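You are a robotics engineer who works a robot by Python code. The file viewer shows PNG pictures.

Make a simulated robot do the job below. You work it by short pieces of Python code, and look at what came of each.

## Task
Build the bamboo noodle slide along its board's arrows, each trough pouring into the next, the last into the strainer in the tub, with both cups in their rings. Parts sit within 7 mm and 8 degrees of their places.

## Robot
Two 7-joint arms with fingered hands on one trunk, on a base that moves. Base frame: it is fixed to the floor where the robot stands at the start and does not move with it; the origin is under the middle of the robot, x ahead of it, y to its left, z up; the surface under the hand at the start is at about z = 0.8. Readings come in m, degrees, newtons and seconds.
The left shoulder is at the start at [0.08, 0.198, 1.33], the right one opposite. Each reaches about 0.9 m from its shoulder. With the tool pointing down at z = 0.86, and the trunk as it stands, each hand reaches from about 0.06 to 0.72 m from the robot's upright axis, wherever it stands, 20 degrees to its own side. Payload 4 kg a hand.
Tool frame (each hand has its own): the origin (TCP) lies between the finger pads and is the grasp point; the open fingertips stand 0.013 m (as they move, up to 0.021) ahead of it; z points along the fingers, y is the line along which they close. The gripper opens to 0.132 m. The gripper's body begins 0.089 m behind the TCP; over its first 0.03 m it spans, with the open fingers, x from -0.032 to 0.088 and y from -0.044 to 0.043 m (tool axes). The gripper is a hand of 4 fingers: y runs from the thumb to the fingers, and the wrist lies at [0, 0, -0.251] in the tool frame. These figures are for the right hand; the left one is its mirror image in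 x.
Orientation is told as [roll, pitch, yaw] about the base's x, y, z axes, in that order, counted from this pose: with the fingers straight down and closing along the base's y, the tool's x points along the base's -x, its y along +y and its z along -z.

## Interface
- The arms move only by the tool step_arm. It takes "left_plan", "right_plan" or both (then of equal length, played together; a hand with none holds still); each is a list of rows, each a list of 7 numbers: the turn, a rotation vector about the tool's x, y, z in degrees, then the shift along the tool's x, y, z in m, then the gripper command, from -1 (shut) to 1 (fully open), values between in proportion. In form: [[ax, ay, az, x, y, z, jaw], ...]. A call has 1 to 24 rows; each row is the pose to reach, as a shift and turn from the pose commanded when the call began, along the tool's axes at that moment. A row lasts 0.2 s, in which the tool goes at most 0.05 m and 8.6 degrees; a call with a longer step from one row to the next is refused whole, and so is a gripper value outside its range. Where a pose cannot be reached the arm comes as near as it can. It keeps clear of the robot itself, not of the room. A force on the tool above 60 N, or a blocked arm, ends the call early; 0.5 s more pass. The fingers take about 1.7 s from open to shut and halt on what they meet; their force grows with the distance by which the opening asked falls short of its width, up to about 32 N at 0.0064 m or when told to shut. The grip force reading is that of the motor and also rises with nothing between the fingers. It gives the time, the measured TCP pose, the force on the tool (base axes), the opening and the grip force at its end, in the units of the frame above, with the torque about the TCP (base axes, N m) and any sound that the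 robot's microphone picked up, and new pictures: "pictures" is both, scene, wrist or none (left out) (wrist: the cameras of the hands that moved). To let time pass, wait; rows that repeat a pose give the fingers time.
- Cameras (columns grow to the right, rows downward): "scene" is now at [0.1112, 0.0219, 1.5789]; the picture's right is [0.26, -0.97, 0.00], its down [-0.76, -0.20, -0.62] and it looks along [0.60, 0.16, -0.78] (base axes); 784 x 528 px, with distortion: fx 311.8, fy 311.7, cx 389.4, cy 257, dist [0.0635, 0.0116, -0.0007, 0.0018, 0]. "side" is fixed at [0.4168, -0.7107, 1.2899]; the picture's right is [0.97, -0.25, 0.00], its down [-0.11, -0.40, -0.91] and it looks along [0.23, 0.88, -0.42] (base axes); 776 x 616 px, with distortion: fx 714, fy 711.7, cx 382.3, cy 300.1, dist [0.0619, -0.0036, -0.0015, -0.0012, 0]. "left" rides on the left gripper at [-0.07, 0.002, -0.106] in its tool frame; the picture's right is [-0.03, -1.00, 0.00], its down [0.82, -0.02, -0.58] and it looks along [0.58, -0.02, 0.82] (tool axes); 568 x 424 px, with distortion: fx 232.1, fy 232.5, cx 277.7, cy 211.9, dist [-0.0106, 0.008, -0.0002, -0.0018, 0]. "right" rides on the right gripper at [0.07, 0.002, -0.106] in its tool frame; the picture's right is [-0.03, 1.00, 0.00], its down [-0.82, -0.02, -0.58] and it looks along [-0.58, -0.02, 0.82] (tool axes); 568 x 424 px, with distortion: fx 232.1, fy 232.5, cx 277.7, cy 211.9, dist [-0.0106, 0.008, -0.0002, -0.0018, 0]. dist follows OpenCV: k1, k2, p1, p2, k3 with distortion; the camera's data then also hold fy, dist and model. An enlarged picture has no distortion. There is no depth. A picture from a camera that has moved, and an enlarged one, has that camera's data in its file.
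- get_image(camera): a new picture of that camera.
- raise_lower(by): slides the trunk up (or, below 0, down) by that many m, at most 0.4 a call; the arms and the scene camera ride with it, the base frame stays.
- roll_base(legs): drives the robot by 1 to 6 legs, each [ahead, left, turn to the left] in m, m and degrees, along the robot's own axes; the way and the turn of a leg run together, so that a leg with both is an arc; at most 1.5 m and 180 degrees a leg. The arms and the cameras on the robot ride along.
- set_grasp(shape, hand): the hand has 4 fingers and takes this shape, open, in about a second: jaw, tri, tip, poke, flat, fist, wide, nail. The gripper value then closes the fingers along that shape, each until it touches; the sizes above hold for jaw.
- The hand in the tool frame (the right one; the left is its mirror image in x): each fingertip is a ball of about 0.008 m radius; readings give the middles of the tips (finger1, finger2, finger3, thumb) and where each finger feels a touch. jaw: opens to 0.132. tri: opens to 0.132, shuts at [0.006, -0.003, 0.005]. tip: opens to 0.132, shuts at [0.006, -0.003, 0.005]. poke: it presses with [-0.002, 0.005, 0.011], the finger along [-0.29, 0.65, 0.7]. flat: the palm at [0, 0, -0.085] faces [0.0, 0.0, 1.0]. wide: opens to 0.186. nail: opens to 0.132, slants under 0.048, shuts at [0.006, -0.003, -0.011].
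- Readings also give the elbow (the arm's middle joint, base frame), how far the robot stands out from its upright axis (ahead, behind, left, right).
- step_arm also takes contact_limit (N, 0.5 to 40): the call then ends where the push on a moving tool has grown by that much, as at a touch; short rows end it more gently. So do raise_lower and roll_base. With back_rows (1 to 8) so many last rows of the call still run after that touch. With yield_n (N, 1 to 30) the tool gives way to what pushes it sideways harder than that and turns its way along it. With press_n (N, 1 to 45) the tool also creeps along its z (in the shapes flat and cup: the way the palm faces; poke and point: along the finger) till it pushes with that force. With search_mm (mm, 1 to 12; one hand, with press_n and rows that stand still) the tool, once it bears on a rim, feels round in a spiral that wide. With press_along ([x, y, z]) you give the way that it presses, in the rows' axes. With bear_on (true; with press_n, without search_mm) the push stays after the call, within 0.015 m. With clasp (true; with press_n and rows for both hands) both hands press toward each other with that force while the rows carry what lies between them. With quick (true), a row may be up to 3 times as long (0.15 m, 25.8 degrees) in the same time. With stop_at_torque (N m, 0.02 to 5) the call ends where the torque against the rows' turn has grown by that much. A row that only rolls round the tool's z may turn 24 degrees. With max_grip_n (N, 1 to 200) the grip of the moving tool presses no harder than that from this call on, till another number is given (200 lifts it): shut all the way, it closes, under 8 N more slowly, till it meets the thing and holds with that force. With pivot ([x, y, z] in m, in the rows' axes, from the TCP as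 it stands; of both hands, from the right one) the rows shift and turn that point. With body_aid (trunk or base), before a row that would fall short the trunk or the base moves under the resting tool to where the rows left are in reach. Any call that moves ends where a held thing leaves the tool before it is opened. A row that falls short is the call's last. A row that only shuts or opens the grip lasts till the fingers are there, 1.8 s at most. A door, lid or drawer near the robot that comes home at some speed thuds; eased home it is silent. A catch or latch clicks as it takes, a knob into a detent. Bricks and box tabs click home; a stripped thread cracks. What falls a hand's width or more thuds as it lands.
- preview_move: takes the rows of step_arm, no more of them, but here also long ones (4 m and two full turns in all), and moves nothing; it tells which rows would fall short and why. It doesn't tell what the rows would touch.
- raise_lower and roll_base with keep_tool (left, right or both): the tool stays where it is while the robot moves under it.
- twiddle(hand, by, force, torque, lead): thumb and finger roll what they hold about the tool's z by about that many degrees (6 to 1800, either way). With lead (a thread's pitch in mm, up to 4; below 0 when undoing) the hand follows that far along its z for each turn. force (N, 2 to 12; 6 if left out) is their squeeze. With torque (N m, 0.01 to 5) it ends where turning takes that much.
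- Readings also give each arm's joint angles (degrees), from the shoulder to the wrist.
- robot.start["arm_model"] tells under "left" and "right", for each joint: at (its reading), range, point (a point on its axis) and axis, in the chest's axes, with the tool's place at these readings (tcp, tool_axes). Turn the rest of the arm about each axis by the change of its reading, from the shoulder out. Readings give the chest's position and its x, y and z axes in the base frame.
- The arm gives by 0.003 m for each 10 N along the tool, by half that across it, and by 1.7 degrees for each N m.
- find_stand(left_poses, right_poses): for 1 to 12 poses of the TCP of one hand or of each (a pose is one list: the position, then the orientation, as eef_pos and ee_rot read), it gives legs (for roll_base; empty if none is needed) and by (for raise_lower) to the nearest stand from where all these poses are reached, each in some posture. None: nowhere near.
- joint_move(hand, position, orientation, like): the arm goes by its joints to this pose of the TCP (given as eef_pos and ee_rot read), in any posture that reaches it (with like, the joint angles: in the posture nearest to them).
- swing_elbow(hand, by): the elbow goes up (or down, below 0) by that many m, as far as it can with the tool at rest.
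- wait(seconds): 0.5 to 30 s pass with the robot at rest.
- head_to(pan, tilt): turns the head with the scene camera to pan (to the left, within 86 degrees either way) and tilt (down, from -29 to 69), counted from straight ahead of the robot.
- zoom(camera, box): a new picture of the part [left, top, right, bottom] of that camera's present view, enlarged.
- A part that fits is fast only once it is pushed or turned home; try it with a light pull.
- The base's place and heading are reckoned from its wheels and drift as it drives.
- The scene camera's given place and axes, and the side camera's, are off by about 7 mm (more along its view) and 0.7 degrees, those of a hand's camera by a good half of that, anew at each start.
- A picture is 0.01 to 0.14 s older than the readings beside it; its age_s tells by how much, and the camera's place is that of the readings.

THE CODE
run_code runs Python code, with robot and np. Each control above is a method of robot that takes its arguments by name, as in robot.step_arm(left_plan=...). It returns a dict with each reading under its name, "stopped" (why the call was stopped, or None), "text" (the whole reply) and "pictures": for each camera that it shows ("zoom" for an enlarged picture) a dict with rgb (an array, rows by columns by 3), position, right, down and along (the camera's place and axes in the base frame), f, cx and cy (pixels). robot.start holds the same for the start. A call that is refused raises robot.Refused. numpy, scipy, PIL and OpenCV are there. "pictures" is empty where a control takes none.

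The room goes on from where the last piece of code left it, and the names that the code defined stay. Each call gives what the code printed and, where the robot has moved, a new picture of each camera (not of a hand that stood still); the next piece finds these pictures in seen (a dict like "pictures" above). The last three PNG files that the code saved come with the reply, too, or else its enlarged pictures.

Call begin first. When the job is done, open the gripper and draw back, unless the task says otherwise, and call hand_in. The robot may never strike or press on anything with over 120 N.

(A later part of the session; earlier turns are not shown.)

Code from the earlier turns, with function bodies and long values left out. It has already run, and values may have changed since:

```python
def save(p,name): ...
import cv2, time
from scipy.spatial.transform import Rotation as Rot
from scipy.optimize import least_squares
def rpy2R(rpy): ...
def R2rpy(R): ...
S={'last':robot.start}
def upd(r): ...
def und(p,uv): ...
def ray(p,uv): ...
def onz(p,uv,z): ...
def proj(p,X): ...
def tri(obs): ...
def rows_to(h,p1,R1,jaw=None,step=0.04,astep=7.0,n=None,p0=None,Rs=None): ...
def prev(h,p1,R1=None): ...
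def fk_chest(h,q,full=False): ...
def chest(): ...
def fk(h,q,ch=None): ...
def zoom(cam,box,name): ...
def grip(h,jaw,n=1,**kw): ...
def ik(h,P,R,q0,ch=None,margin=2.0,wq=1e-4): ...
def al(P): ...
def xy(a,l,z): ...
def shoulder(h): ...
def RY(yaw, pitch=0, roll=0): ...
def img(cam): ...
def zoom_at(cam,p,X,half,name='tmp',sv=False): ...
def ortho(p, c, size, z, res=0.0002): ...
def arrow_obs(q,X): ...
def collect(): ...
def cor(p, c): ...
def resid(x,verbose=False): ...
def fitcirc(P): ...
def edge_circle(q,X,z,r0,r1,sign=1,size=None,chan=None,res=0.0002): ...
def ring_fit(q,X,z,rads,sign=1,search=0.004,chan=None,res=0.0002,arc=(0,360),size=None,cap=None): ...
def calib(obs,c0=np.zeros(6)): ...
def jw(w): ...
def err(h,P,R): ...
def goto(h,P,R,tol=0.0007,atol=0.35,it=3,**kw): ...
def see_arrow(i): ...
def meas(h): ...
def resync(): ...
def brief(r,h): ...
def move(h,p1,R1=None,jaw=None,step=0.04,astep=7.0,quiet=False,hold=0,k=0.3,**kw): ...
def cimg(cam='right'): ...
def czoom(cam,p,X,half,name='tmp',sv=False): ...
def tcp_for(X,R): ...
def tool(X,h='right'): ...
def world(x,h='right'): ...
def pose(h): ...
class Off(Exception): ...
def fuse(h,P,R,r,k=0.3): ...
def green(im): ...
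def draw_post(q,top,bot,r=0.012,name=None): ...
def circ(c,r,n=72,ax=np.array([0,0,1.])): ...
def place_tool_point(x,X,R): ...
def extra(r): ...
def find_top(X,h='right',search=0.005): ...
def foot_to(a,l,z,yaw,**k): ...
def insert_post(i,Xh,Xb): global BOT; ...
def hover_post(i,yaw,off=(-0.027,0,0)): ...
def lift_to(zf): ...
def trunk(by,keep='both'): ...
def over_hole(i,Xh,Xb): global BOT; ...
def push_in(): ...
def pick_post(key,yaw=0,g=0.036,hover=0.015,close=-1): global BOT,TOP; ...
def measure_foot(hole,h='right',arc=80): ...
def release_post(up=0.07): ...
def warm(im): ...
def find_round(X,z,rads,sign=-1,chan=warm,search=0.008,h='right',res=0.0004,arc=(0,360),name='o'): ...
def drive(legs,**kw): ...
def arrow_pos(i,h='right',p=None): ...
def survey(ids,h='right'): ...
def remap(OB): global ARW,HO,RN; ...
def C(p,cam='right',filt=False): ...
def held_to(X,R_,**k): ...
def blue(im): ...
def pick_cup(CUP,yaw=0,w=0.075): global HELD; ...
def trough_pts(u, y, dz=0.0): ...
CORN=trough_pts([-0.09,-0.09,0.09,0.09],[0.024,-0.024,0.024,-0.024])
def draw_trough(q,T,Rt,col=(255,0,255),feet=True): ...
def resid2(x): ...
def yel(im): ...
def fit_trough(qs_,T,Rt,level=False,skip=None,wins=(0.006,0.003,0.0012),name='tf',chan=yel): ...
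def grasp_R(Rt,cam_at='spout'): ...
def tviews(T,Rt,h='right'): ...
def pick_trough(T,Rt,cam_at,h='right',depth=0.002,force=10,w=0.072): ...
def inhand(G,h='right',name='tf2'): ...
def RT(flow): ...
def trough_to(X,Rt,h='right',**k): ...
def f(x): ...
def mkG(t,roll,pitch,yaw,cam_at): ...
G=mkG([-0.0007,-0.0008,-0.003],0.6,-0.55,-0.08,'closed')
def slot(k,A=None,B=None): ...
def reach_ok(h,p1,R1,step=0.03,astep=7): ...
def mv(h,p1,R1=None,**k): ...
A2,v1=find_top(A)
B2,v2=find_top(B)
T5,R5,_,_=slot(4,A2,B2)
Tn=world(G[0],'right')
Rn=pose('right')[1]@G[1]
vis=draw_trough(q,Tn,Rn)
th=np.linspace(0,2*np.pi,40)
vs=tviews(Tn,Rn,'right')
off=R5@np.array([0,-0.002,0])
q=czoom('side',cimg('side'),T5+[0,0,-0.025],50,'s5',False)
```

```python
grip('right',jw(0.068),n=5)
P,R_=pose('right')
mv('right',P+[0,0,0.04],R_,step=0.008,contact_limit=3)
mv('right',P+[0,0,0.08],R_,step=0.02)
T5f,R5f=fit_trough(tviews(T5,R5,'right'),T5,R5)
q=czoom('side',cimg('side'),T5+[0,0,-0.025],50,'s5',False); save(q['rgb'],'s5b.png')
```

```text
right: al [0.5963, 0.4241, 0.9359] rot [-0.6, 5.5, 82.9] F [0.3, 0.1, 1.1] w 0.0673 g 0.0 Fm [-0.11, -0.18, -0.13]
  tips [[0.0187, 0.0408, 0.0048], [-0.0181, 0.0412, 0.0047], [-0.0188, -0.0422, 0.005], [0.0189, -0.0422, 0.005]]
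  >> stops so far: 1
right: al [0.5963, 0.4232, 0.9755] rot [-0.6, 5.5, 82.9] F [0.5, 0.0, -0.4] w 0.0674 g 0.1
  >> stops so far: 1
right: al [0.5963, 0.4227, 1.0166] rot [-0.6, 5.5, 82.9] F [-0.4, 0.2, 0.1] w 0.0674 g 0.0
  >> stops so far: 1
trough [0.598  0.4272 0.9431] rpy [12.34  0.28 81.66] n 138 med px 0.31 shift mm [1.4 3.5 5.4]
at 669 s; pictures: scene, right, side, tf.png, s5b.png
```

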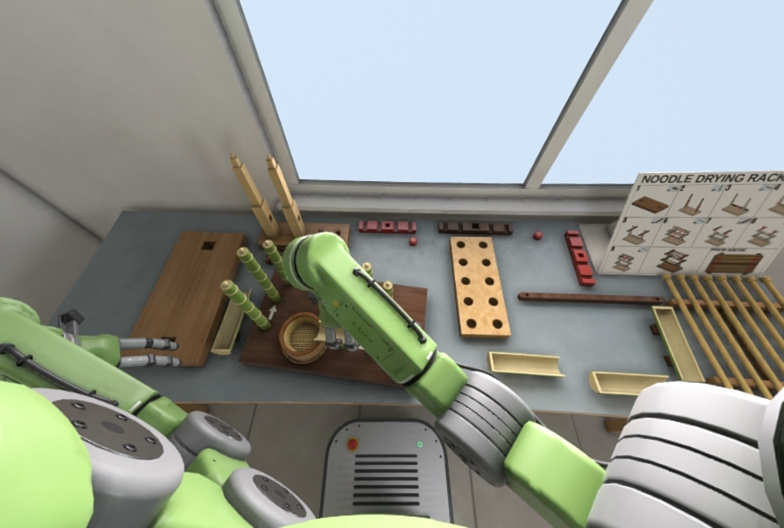

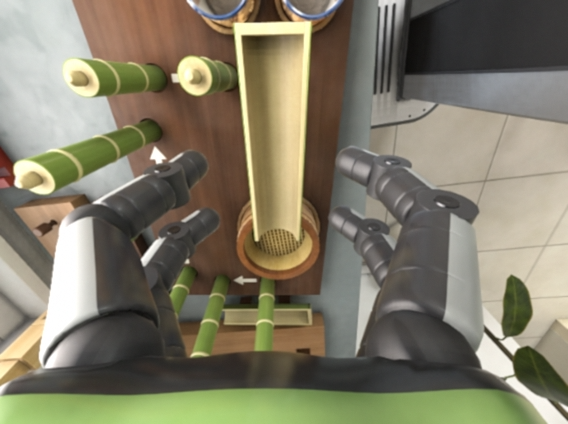

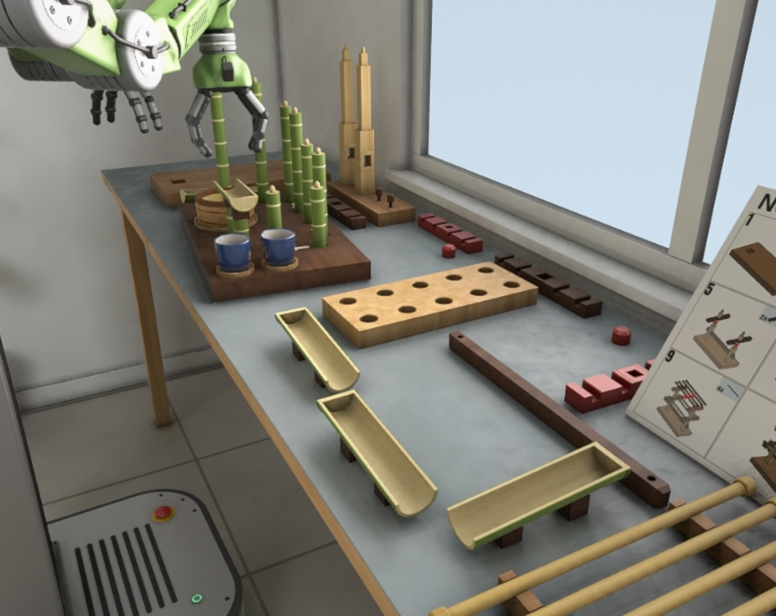

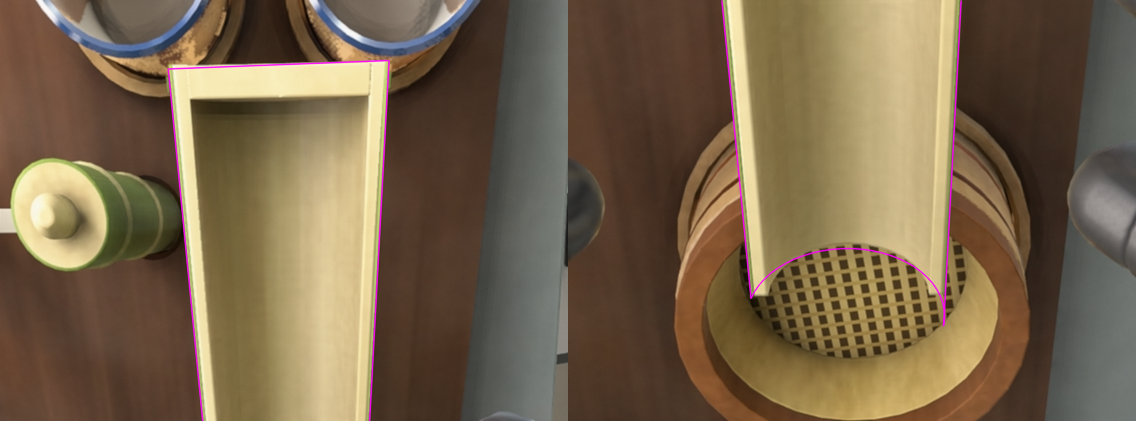

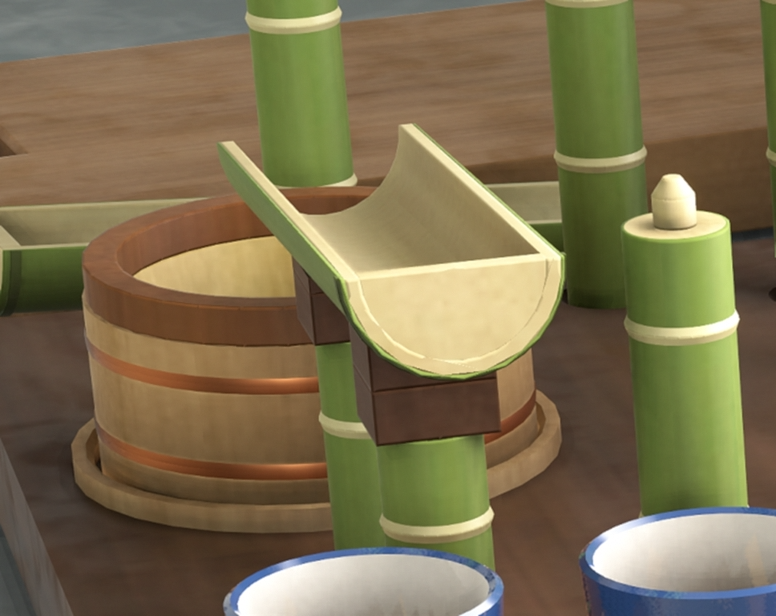

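```python
PL,RL=pose('left'); print(al(PL), S['last']['trunk travel left (down, up)'])
mv('right',xy(0.61,0.36,1.05),RY(70),step=0.03)
mv('right',xy(0.70,0.18,1.04),RY(40),step=0.04)
mv('right',xy(0.70,-0.10,1.0),RY(15),step=0.045)
mv('right',xy(0.632,-0.36,0.97),RY(0),step=0.045)
PL,RL=pose('left'); print(al(PL), S['last']['trunk travel left (down, up)'])
```

```text
[0.5022 0.8426 0.9912] [-0.825, 0.015]
right: al [0.6094, 0.3584, 1.0493] rot [0.2, -0.4, 69.9] F [-0.3, 0.3, -0.1] w 0.0674 g 0.1
  >> stops so far: 1
right: al [0.6997, 0.1797, 1.0408] rot [-0.3, -0.2, 40.4] F [1.5, 0.8, -0.5] w 0.0674 g 0.1
  >> stops so far: 1
right: al [0.6993, -0.1008, 1.0005] rot [0.0, -0.1, 15.0] F [-0.8, 0.2, 0.2] w 0.0676 g 0.1
  >> stops so far: 1
right: al [0.6305, -0.3614, 0.9707] rot [-0.0, -0.1, -0.1] F [0.3, 0.1, 0.5] w 0.0676 g 0.1
  >> stops so far: 1
[0.5022 0.8426 0.9912] [-0.83, 0.01]
at 677 s; pictures: scene, right, side
```

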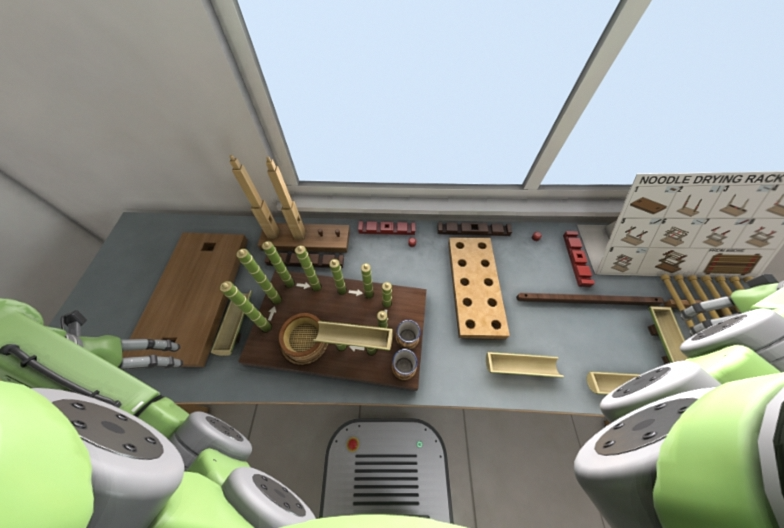

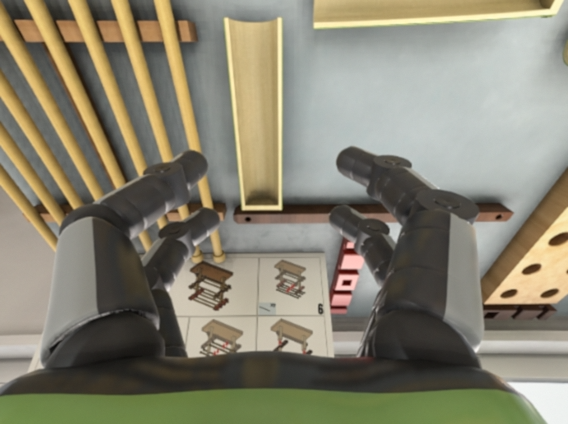

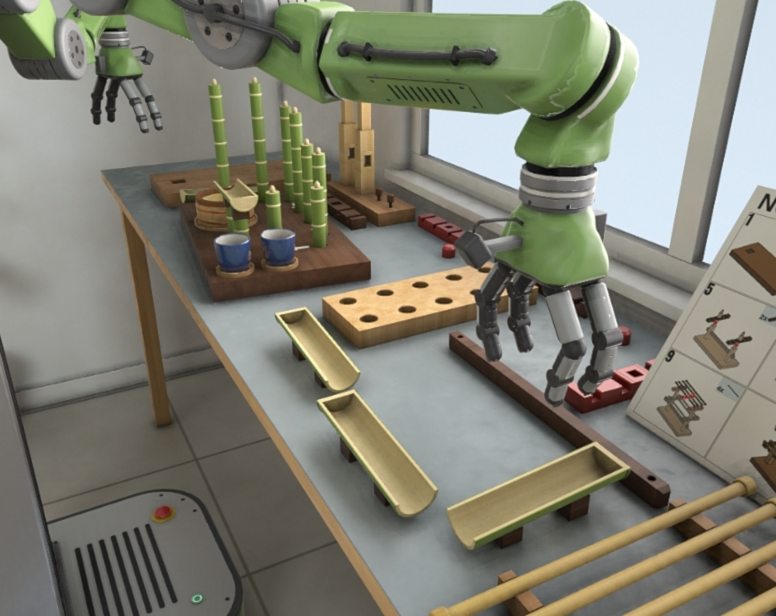

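```python
trunk(-0.09,'both')
TC=xy(0.631,-0.377,0.839); RC=RT(180)
mv('right',TC+[0,0,0.08],grasp_R(RC,'spout'),step=0.02,hold=2)
TC,RC=fit_trough(tviews(TC,RC,'right'),TC,RC,level=True)
print(reach_ok('right',TC+[0,0,-0.002],grasp_R(RC,'spout')))
```

```text
trunk [-0.814, 0.026] None
right: al [0.6308, -0.3604, 0.9716] rot [-0.0, -0.1, -0.1] F [0.1, -0.1, 0.0] w 0.0676 g 0.0
left: al [0.5012, 0.8398, 0.9959] rot [0.1, 0.1, 28.8] F [0.6, -0.4, 0.2] w 0.1317 g 0.1
  >> right hand out of reach, approached as far as the arm can: row 1 | stops so far: 1
right: al [0.6311, -0.3768, 0.9176] rot [0.0, -5.0, 0.1] F [0.1, -0.3, 0.4] w 0.0676 g 0.0 Fm [0.39, -0.16, -0.06]
  >> stops so far: 1
trough [ 0.6304 -0.3784  0.8404] rpy [  -0.     0.  -180.8] n 130 med px 0.23 shift mm [-0.3 -1.5  1.4]
(False, 'right hand would fall short: row 2, 3 (row 2: the arm is stretched; short by 0.019 m and 0.0 degrees; the last pose is in reach with the trunk moved by -0.05 m; with body_aid the robot looks for a place from which the rows are in reach)')
at 681 s; pictures: scene, right, side, tf.png
```

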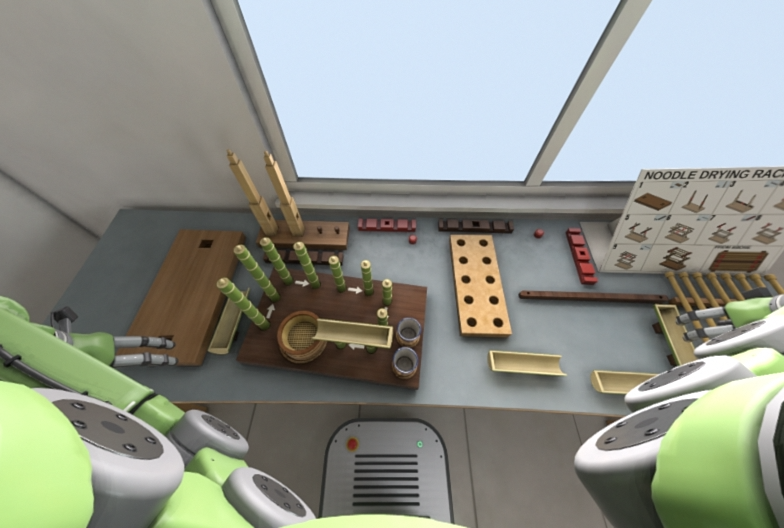

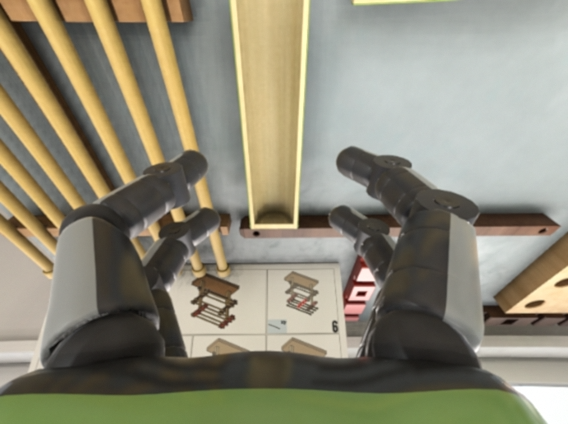

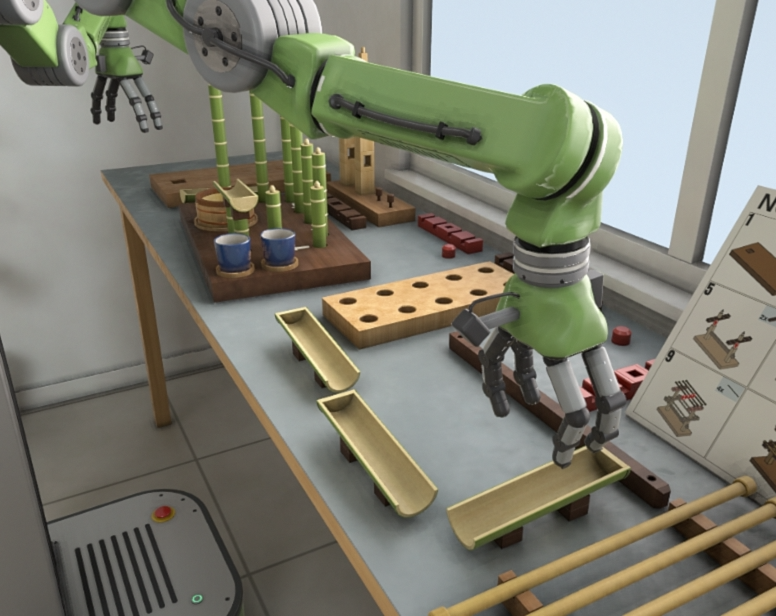

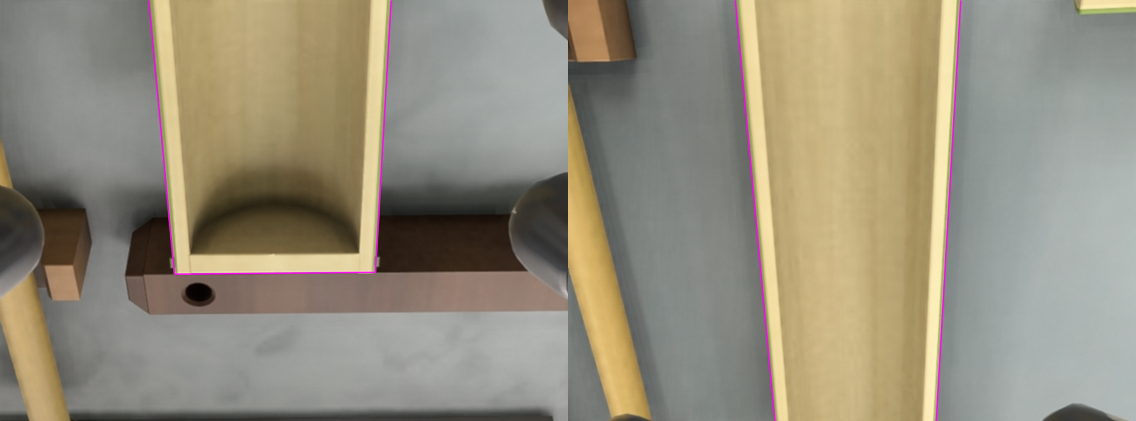

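```python
trunk(-0.075,'right')
mv('right',TC+RC@[0.045,0,0.07],grasp_R(RC,'spout'),step=0.02,hold=2)
TC,RC=fit_trough(tviews(TC,RC,'right'),TC,RC,level=True)
print(reach_ok('right',TC+[0,0,-0.002],grasp_R(RC,'spout')))
```

```text
trunk [-0.739, 0.101] None
right: al [0.632, -0.377, 0.9181] rot [0.0, -5.1, 0.1] F [0.5, 0.5, 0.0] w 0.0676 g 0.0
left: al [0.5011, 0.8413, 0.9225] rot [0.2, 0.1, 28.8] F [0.0, 0.9, 0.7] w 0.1317 g 0.1
  >> stops so far: 1
right: al [0.585, -0.3774, 0.9099] rot [0.1, -5.0, -0.9] F [0.9, -0.1, 0.1] w 0.0676 g 0.1 Fm [-0.24, -0.09, 0.16]
  >> stops so far: 1
trough [ 0.6304 -0.3782  0.8398] rpy [  -0.      0.   -180.64] n 151 med px 0.26 shift mm [ 0.   0.2 -0.6]
(True, 'every row is in reach')
at 685 s; pictures: scene, right, left, side, tf.png
```

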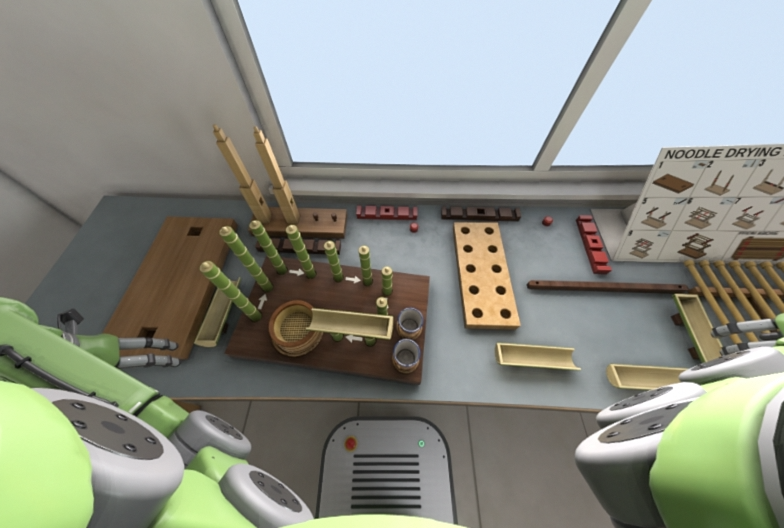

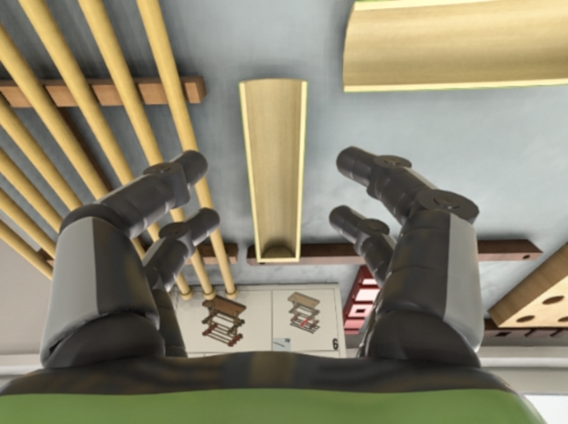

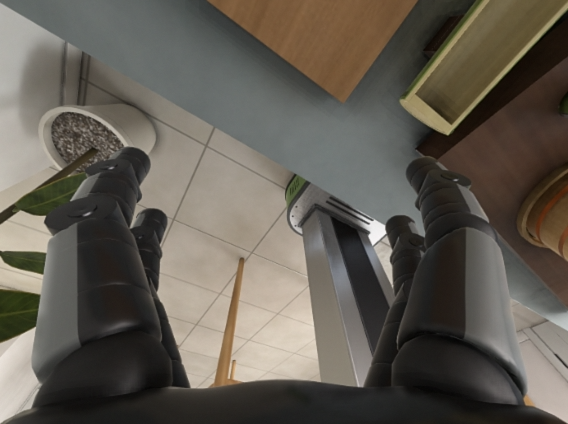

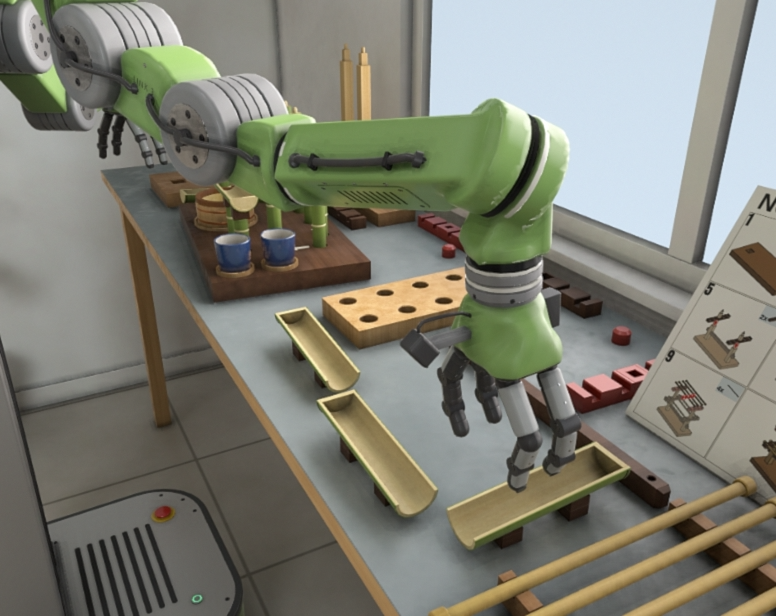

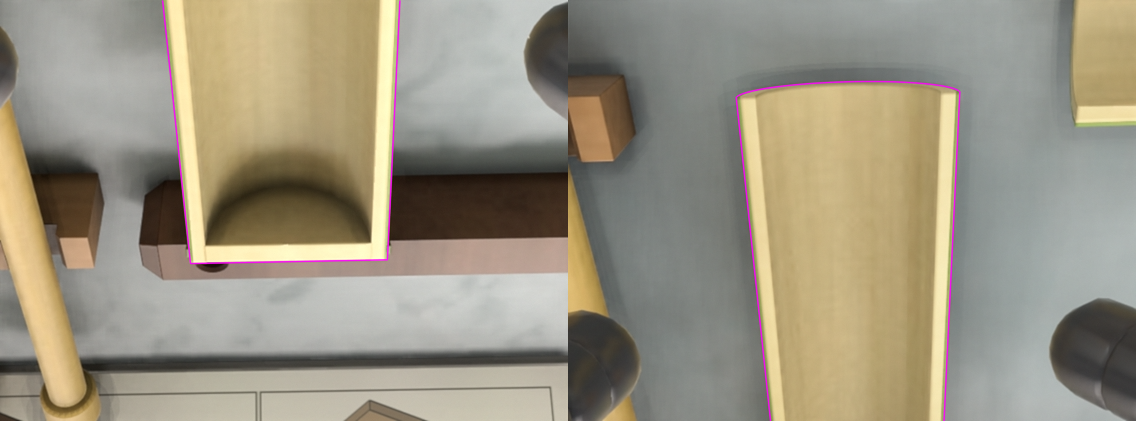

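```python
G=pick_trough(TC,RC,'spout','right',w=0.068)
G0=(G[0].copy(),G[1].copy()); print(G0)
G1=inhand(G0)
print(Rot.from_matrix(grasp_R(np.eye(3),'spout')@G1[1]).as_euler('xyz',degrees=True))
```

```text
right: al [0.6286, -0.3777, 0.8713] rot [0.1, -5.1, -0.9] F [-0.5, 0.5, 0.0] w 0.0676 g 0.0 Fm [-0.08, -0.07, -0.29]
  >> stops so far: 1
trough [ 0.6314 -0.3777  0.8376] rpy [  -0.      0.   -180.59] n 144 med px 0.23 shift mm [ 0.8  0.7 -2.2]
right: al [0.6294, -0.3763, 0.836] rot [-0.2, -4.9, -0.4] F [-0.2, -0.4, -0.1] w 0.0676 g 0.1
  >> stops so far: 1
right: al [0.6294, -0.3761, 0.836] rot [-0.2, -4.9, -0.4] F [0.9, 0.0, -0.7] w 0.0267 g 10.1 Fm [0.04, -0.03, 0.05]
  tips [[0.018, 0.0122, 0.0014], [-0.018, 0.0119, 0.001], [-0.0181, -0.012, 0.0013], [0.0179, -0.015, 0.0023]]
  >> stops so far: 1
None
right: al [0.6299, -0.3784, 0.8702] rot [-0.2, -4.9, -0.4] F [-0.3, 0.0, -0.8] w 0.0062 g 6.8 Fm [-0.18, -0.17, -0.4]
  >> stops so far: 1
[[0.018, 0.0243, -0.0286], [-0.0194, 0.0216, -0.0205], [-0.0188, -0.0227, -0.0224], [0.0171, -0.0138, -0.0216]]
(array([-0.0002,  0.    , -0.002 ]), array([[ 0.9962, -0.    , -0.0872],
       [-0.    , -1.    ,  0.    ],
       [-0.0872, -0.    , -0.9962]]))
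trough [ 0.5426 -0.3302  0.8724] rpy [-0.06  0.03  3.82] n 1 med px 0.0 shift mm [-97.2  24.9  -0. ]
in hand [ 0.0882  0.0469 -0.0097] turn vs before [   0.      0.   -175.64]
[  -0.        0.     -175.6372]
at 692 s; pictures: scene, right, side, tf.png, tf2.png
```

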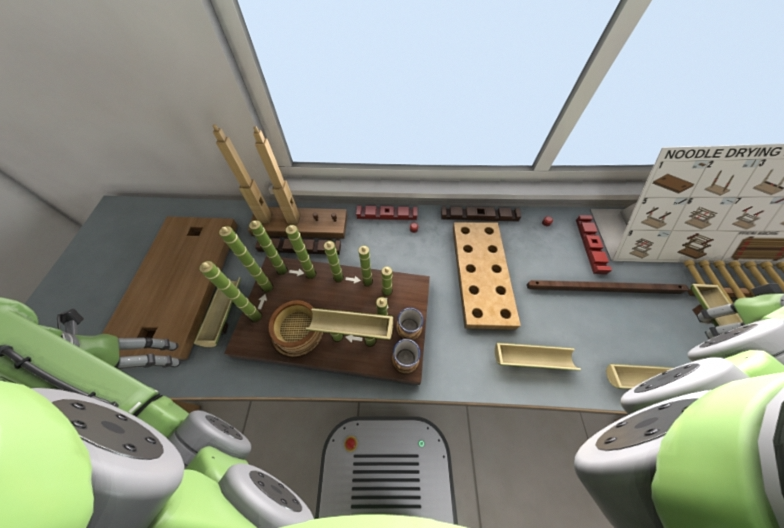

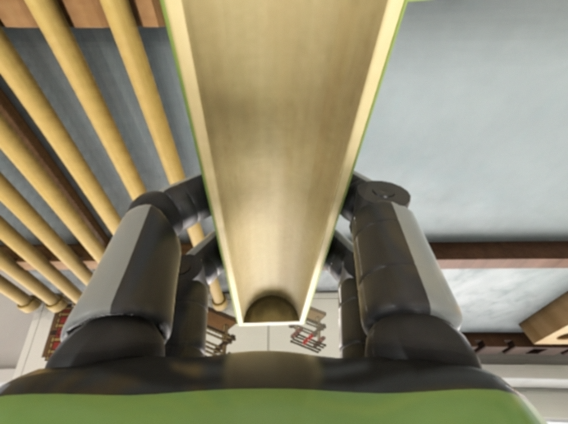

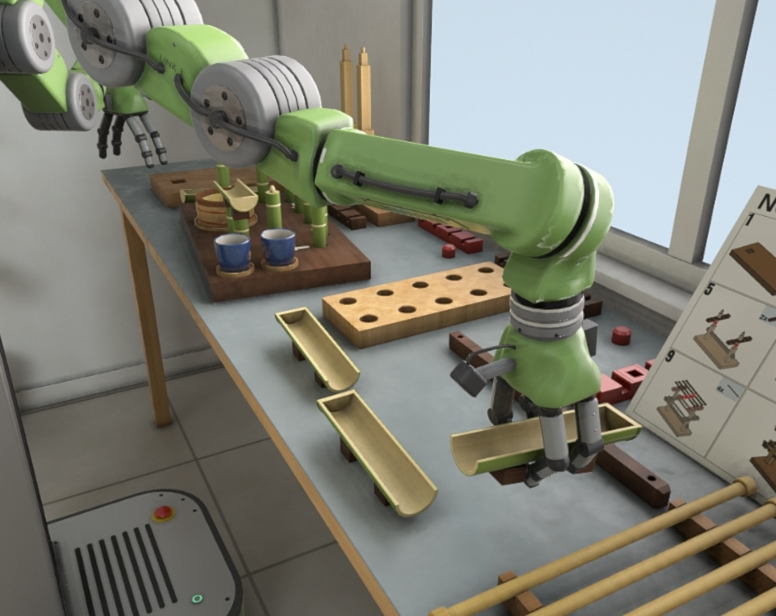

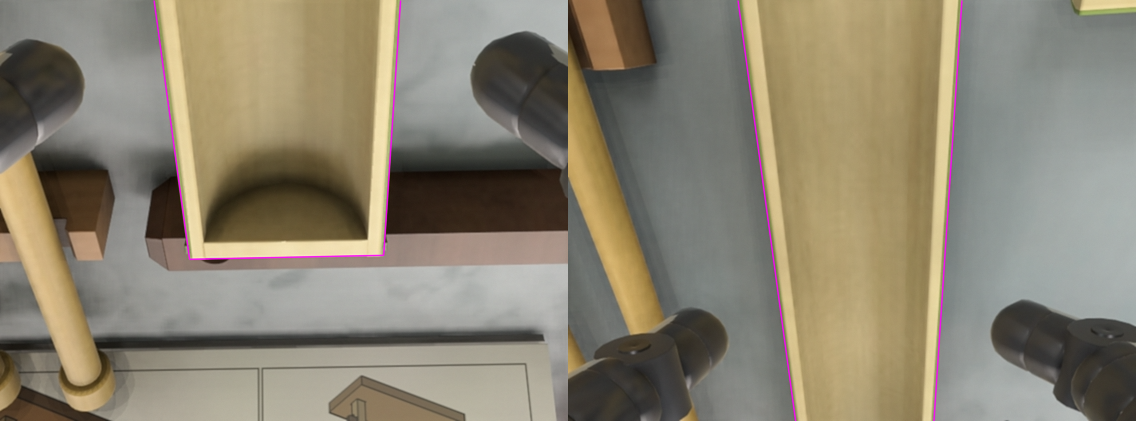

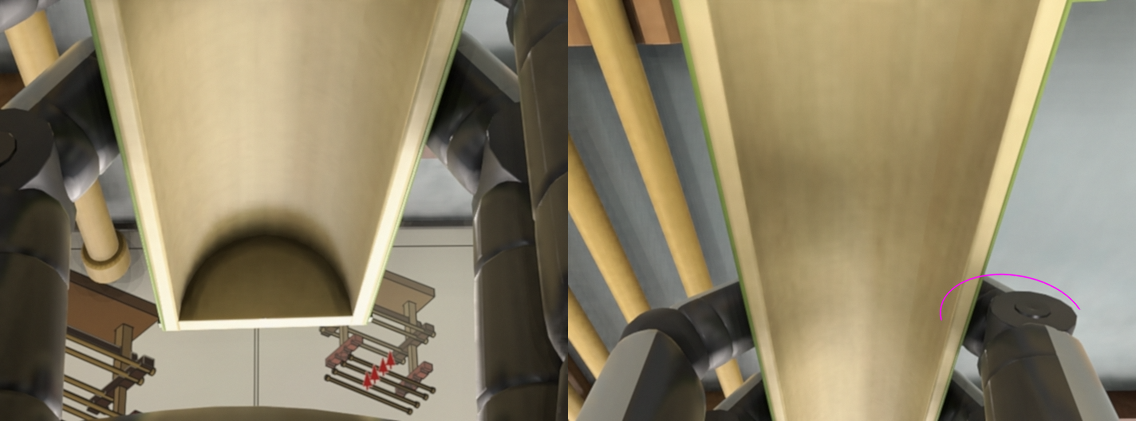

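```python
P,R_=pose('right')
Gx=(np.array([0,0,-0.030]),G0[1].copy())
T_=world(Gx[0],'right'); Rt_=R_@Gx[1]
qs=czoom('side',cimg('side'),T_,130,'sC',False)
p=cimg('right')
print(S['last'].get('right_fingertips'))
T_,Rt_=fit_trough([p]+tviews(T_,Rt_,'right')[:1],T_,Rt_,skip=0.0,wins=(0.006,0.003,0.0015)) if False else (T_,Rt_)
save(draw_trough(qs,T_,Rt_),'sC.png'); save(cv2.resize(draw_trough(p,T_,Rt_,feet=False),None,fx=1.5,fy=1.5),'wC.png'); save(qs['rgb'],'sCraw.png')
```

```text
[[0.018, 0.006, 0.0028], [-0.0178, 0.0061, 0.0028], [-0.0181, -0.0054, 0.0033], [0.0176, -0.0068, 0.003]]
at 692 s; pictures: sC.png, wC.png, sCraw.png
```

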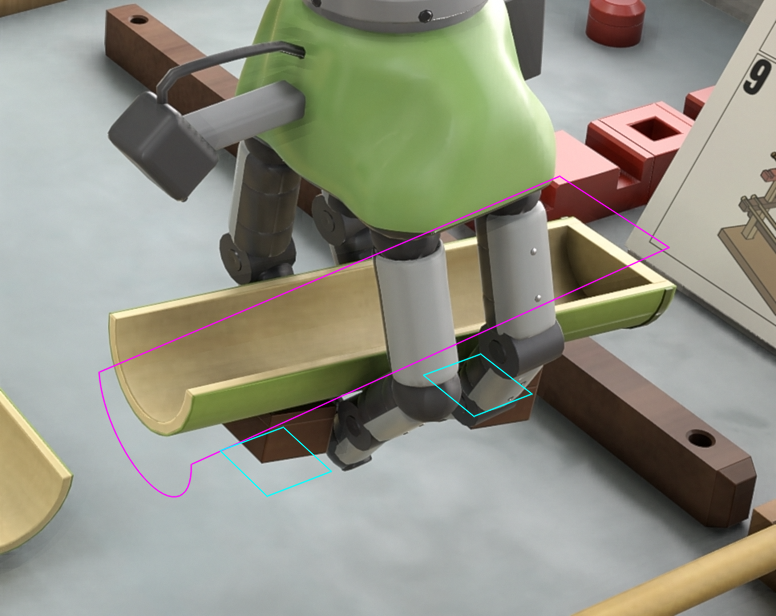

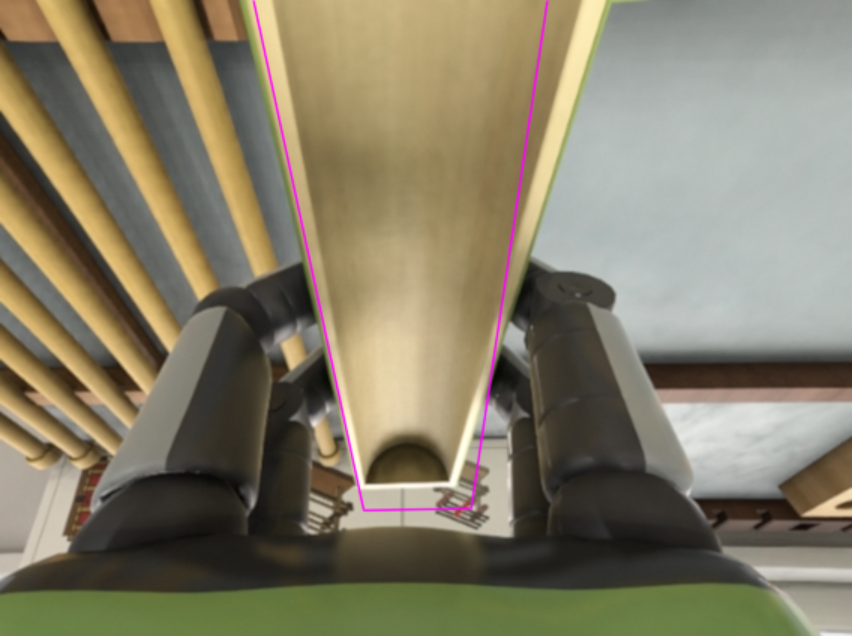

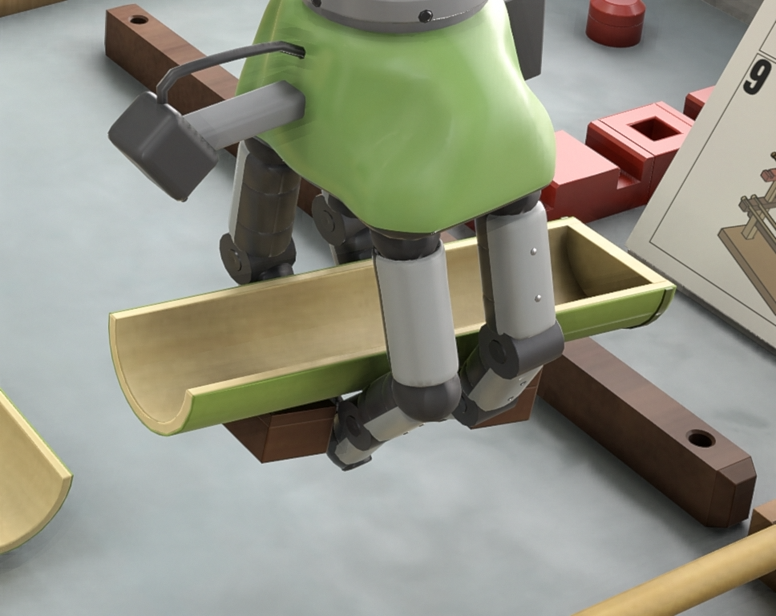

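```python
print(CORN)
def fit_corners(obs,T,Rt):
    def P_(x): return T+x[:3],Rt@Rot.from_rotvec(x[3:]).as_matrix()
    def f(x):
        T_,R_=P_(x); return np.concatenate([proj(q,[T_+R_@CORN[i]])[0]-np.array(px) for q,i,px in obs])
    s=least_squares(f,np.zeros(6),x_scale=[1e-3]*3+[1e-2]*3); print(f(s.x).round(1)); return P_(s.x)
def near_i(q,px,T,Rt): return int(np.argmin(np.linalg.norm(proj(q,T+CORN@Rt.T)-px,axis=1)))
pts=[(qs,(109,314)),(qs,(193,391)),(qs,(566,217)),(qs,(676,288))]
pr=proj(qs,T_+CORN@Rt_.T); print(pr.round(0))
```

```text
[[-0.0897  0.024   0.0078]
 [-0.0897 -0.024   0.0078]
 [ 0.0897  0.024  -0.0078]
 [ 0.0897 -0.024  -0.0078]]
[[669. 247.]
 [559. 176.]
 [191. 464.]
 [ 99. 372.]]
at 692 s; pictures: none, as the robot has not moved
```

```python
obs=[(qs,0,(676,288)),(qs,1,(566,217)),(qs,2,(193,391)),(qs,3,(109,314)),(p,0,(360/1.5,489/1.5)),(p,1,(457/1.5,485/1.5))]
T_,Rt_=fit_corners(obs,T_,Rt_)
print(al(T_),Rot.from_matrix(RT(180).T@Rt_).as_euler('xyz',degrees=True))
Gx=(tool(T_,'right'),R_.T@Rt_); print(Gx[0])
save(draw_trough(qs,T_,Rt_),'sC.png'); save(cv2.resize(draw_trough(p,T_,Rt_,feet=False),None,fx=1.5,fy=1.5),'wC.png')
# with the trough level: where are the fingertips relative to the feet?
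Rh=RC@Gx[1].T; Ph=np.array([0,0,0.0427])-Rh@Gx[0]
print('hand rot',Rot.from_matrix(RY(0).T@Rh).as_euler('xyz',degrees=True), 'TCP',Ph)
for t in S['last']['right_fingertips']: print((Ph+Rh@np.array(t)).round(4))
```

```text
[-0.1 -3.9  2.6  0.5  2.3  2.4 -3.6 -2.6 -1.8 -3.   0.4 -4.7]
[ 0.6302 -0.3791  0.9043] [  3.4935 -10.9183  -2.7632]
[-0.0023 -0.0012 -0.0338]
hand rot [ -3.1331 -15.9908  -0.6663] TCP [0.0061 0.0047 0.0097]
[-0.0116  0.0065  0.0024]
[0.0217 0.0153 0.0122]
[0.0252 0.0044 0.0112]
[-0.0077 -0.0057  0.0016]
at 692 s; pictures: sC.png, wC.png
```

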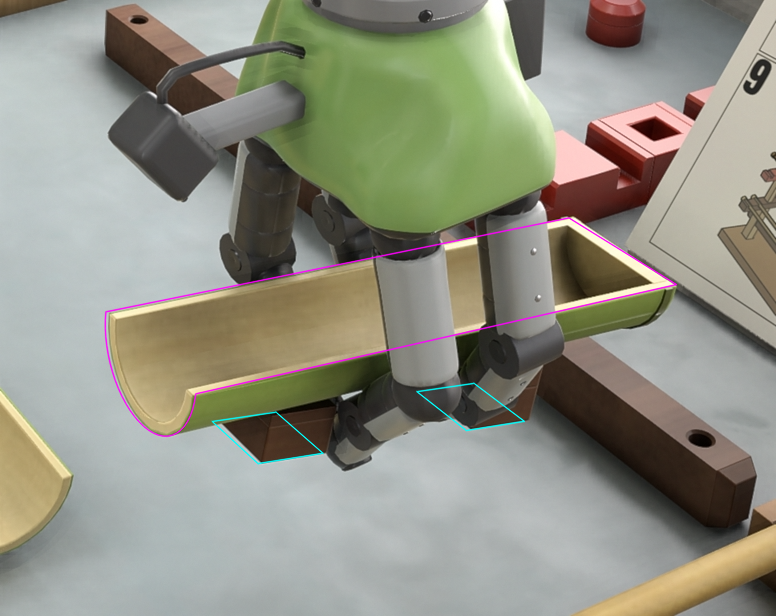

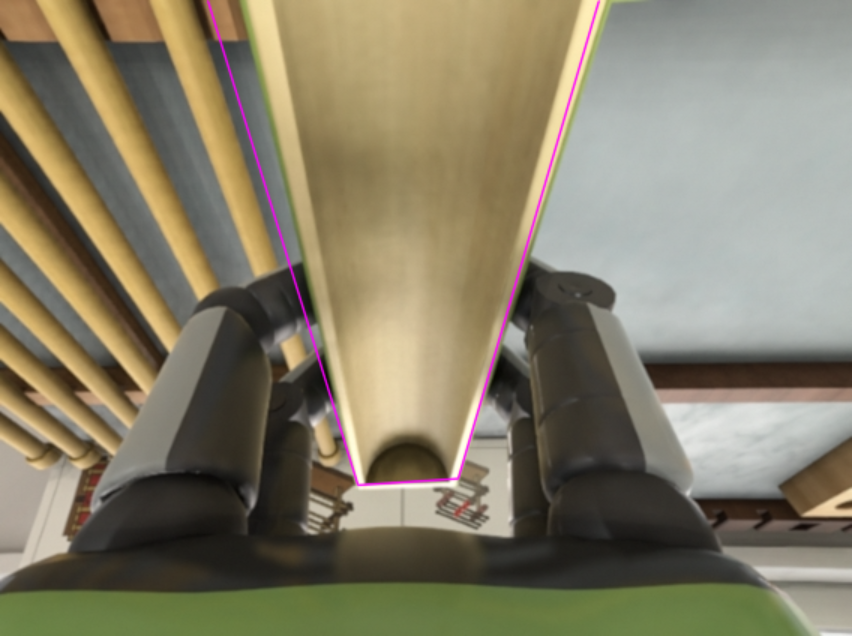

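```python
P,R_=pose('right')
Rn=R_@Rot.from_euler('y',-6,degrees=True).as_matrix()
print(Rot.from_matrix(RT(180).T@Rn@Gx[1]).as_euler('xyz',degrees=True))
Tt=xy(0.622,-0.375,0.86)
Pn=Tt-Rn@Gx[0]; print(al(Pn), reach_ok('right',Pn+[0,0,-0.02],Rn))
```

```text
[ 3.2608 -4.9228 -2.7248]
[ 0.6262 -0.3739  0.8264] (True, 'every row is in reach')
at 692 s; pictures: scene, side
```

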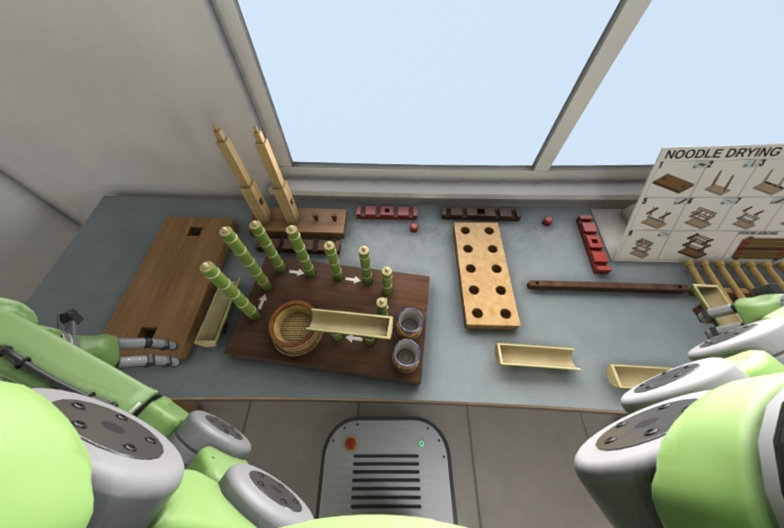

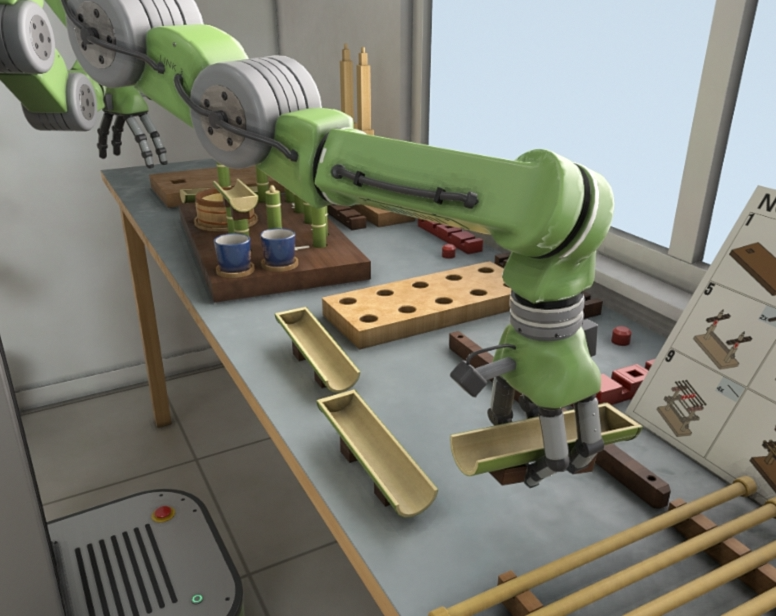

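```python
P,R_=pose('right')
mv('right',P+[0,0,0.035],Rn,step=0.012,astep=2)
Rz=Rot.from_euler('z',88,degrees=True).as_matrix()
Rn2=Rz@Rn
Tt=xy(0.645,-0.20,0.86); Pn=Tt-Rn2@Gx[0]
mv('right',xy(0.64,-0.30,0.905),Rn,step=0.02)
mv('right',Pn+[0,0,0.07],Rn2,step=0.02,astep=6)
r=mv('right',Pn+[0,0,0.01],Rn2,step=0.012,hold=2)
print(r['right_fingertips'],r.get('right_touch'))
P,R_=pose('right'); T_=world(Gx[0],'right'); Rt_=R_@Gx[1]
qs=czoom('side',cimg('side'),T_,110,'sC',False); save(draw_trough(qs,T_,Rt_),'sC.png')
```

```text
right: al [0.6318, -0.3787, 0.9063] rot [-0.1, -10.7, -0.3] F [-0.2, 0.0, -0.1] w 0.0022 g 7.2
  >> stops so far: 1
right: al [0.6396, -0.2978, 0.9041] rot [-0.2, -10.7, -0.3] F [0.4, 0.2, -0.6] w 0.0017 g 4.6
  >> stops so far: 1
right: al [0.6444, -0.1943, 0.8959] rot [0.1, -11.0, 87.4] F [-0.1, -0.4, 0.2] w 0.0009 g 4.5
  >> stops so far: 1
right: al [0.6447, -0.1956, 0.837] rot [0.1, -11.1, 87.3] F [1.0, -0.9, -0.2] w 0.0 g 4.5 Fm [0.51, -0.27, -0.58]
  >> stops so far: 1
[[0.018, 0.0059, 0.0037], [-0.0179, 0.007, 0.0046], [-0.0181, -0.0063, 0.0043], [0.0185, -0.0062, 0.0048]] [None, [-0.0187, 0.0217, -0.0236], [-0.0189, -0.0224, -0.0256], [0.0166, -0.0144, -0.0222]]
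at 700 s; pictures: scene, right, side, sC.png
```

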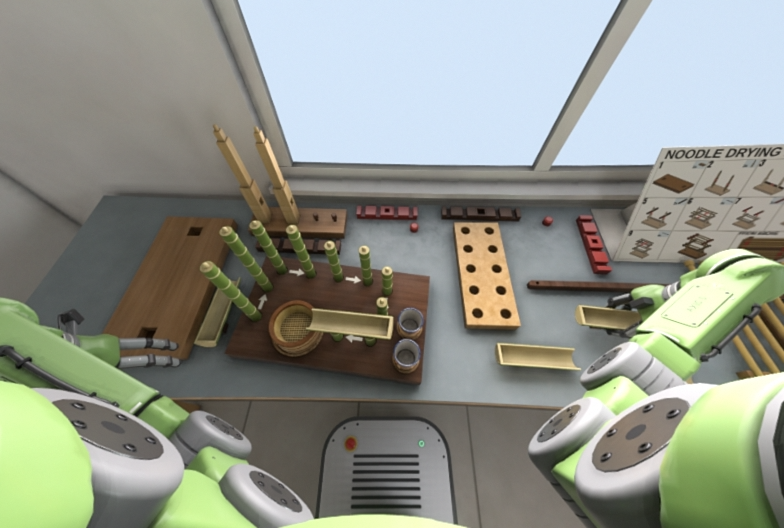

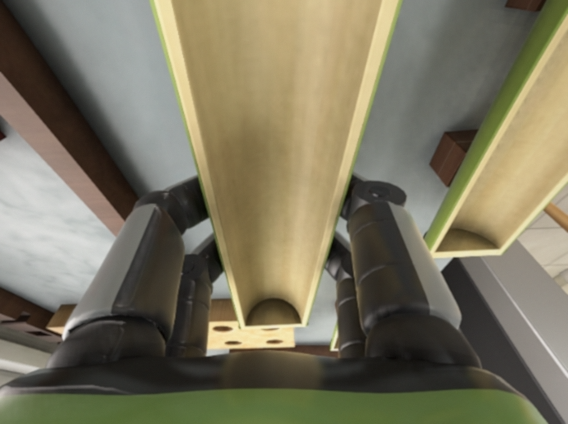

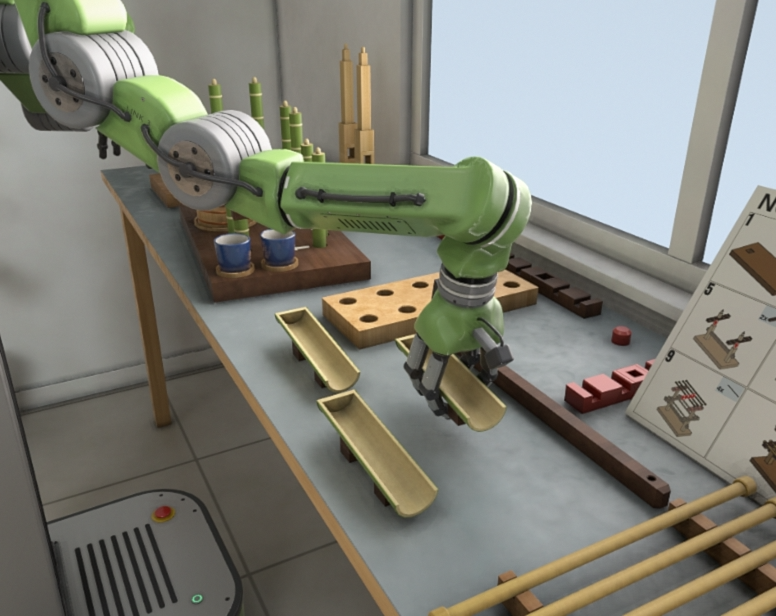

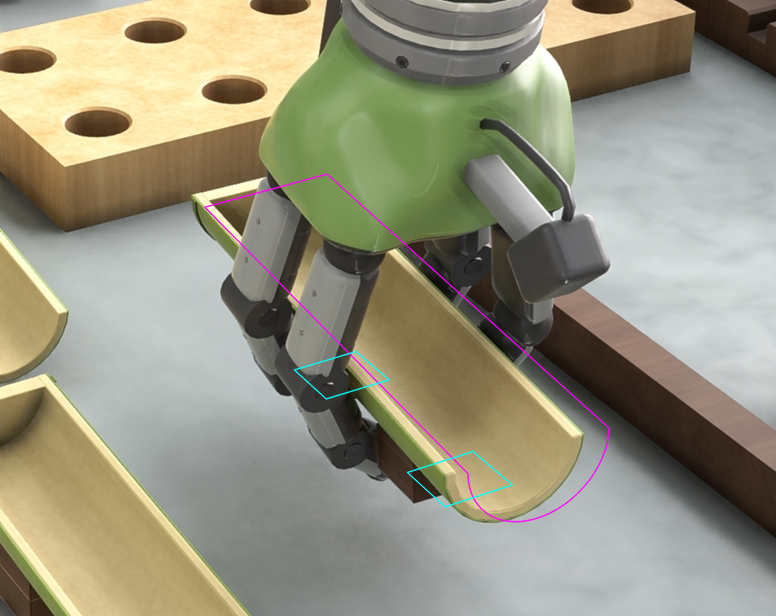

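```python
p=cimg('right')
obs=[(qs,1,(194,196)),(qs,2,(584,436)),(qs,3,(447,478)),(p,0,(239,327)),(p,1,(306,325))]
print(proj(qs,T_+CORN@Rt_.T).round(0))
T_,Rt_=fit_corners(obs,T_,Rt_)
print(al(T_),Rot.from_matrix(RT(-90).T@Rt_).as_euler('xyz',degrees=True))
Gx=(tool(T_,'right'),R_.T@Rt_); print(Gx[0])
r=move('right',P+[0,0,-0.032],R_,step=0.003,contact_limit=2.5,k=0)
print(r['right_fingertips'],r.get('right_touch'))
P,R_=pose('right'); T_=world(Gx[0],'right'); Rt_=R_@Gx[1]; print(al(T_))
qs=czoom('side',cimg('side'),T_,110,'sC',False); save(draw_trough(qs,T_,Rt_),'sC.png')
```

```text
[[327. 174.]
 [204. 207.]
 [609. 428.]
 [467. 473.]]
[-1.  -0.4  2.7  0.2 -2.1 -0.1  0.1  0.1 -0.8 -0.7]
[ 0.6429 -0.1943  0.8687] [ 2.1133 -2.9417 -5.3702]
[-0.0074  0.0014 -0.0312]
right: al [0.6442, -0.1961, 0.8179] rot [0.1, -11.0, 87.3] F [0.1, 0.6, 1.0] w 0.0 g 8.3 STOPPED: stopped in row 8 (right hand): the force on the tool changed by as much as was asked; the commanded pose now lies on the row's line, as far along as the tool got
  >> stops so far: 1
[[0.0182, 0.0054, 0.0035], [-0.0187, 0.0061, 0.0037], [-0.0177, -0.0051, 0.0036], [0.0175, -0.0061, 0.0052]] [[0.0182, 0.0236, -0.03], [-0.0188, 0.0219, -0.023], [-0.0193, -0.0206, -0.0245], [0.0169, -0.0136, -0.0235]]
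[ 0.6429 -0.1947  0.85  ]
at 702 s; pictures: scene, right, side, sC.png
```

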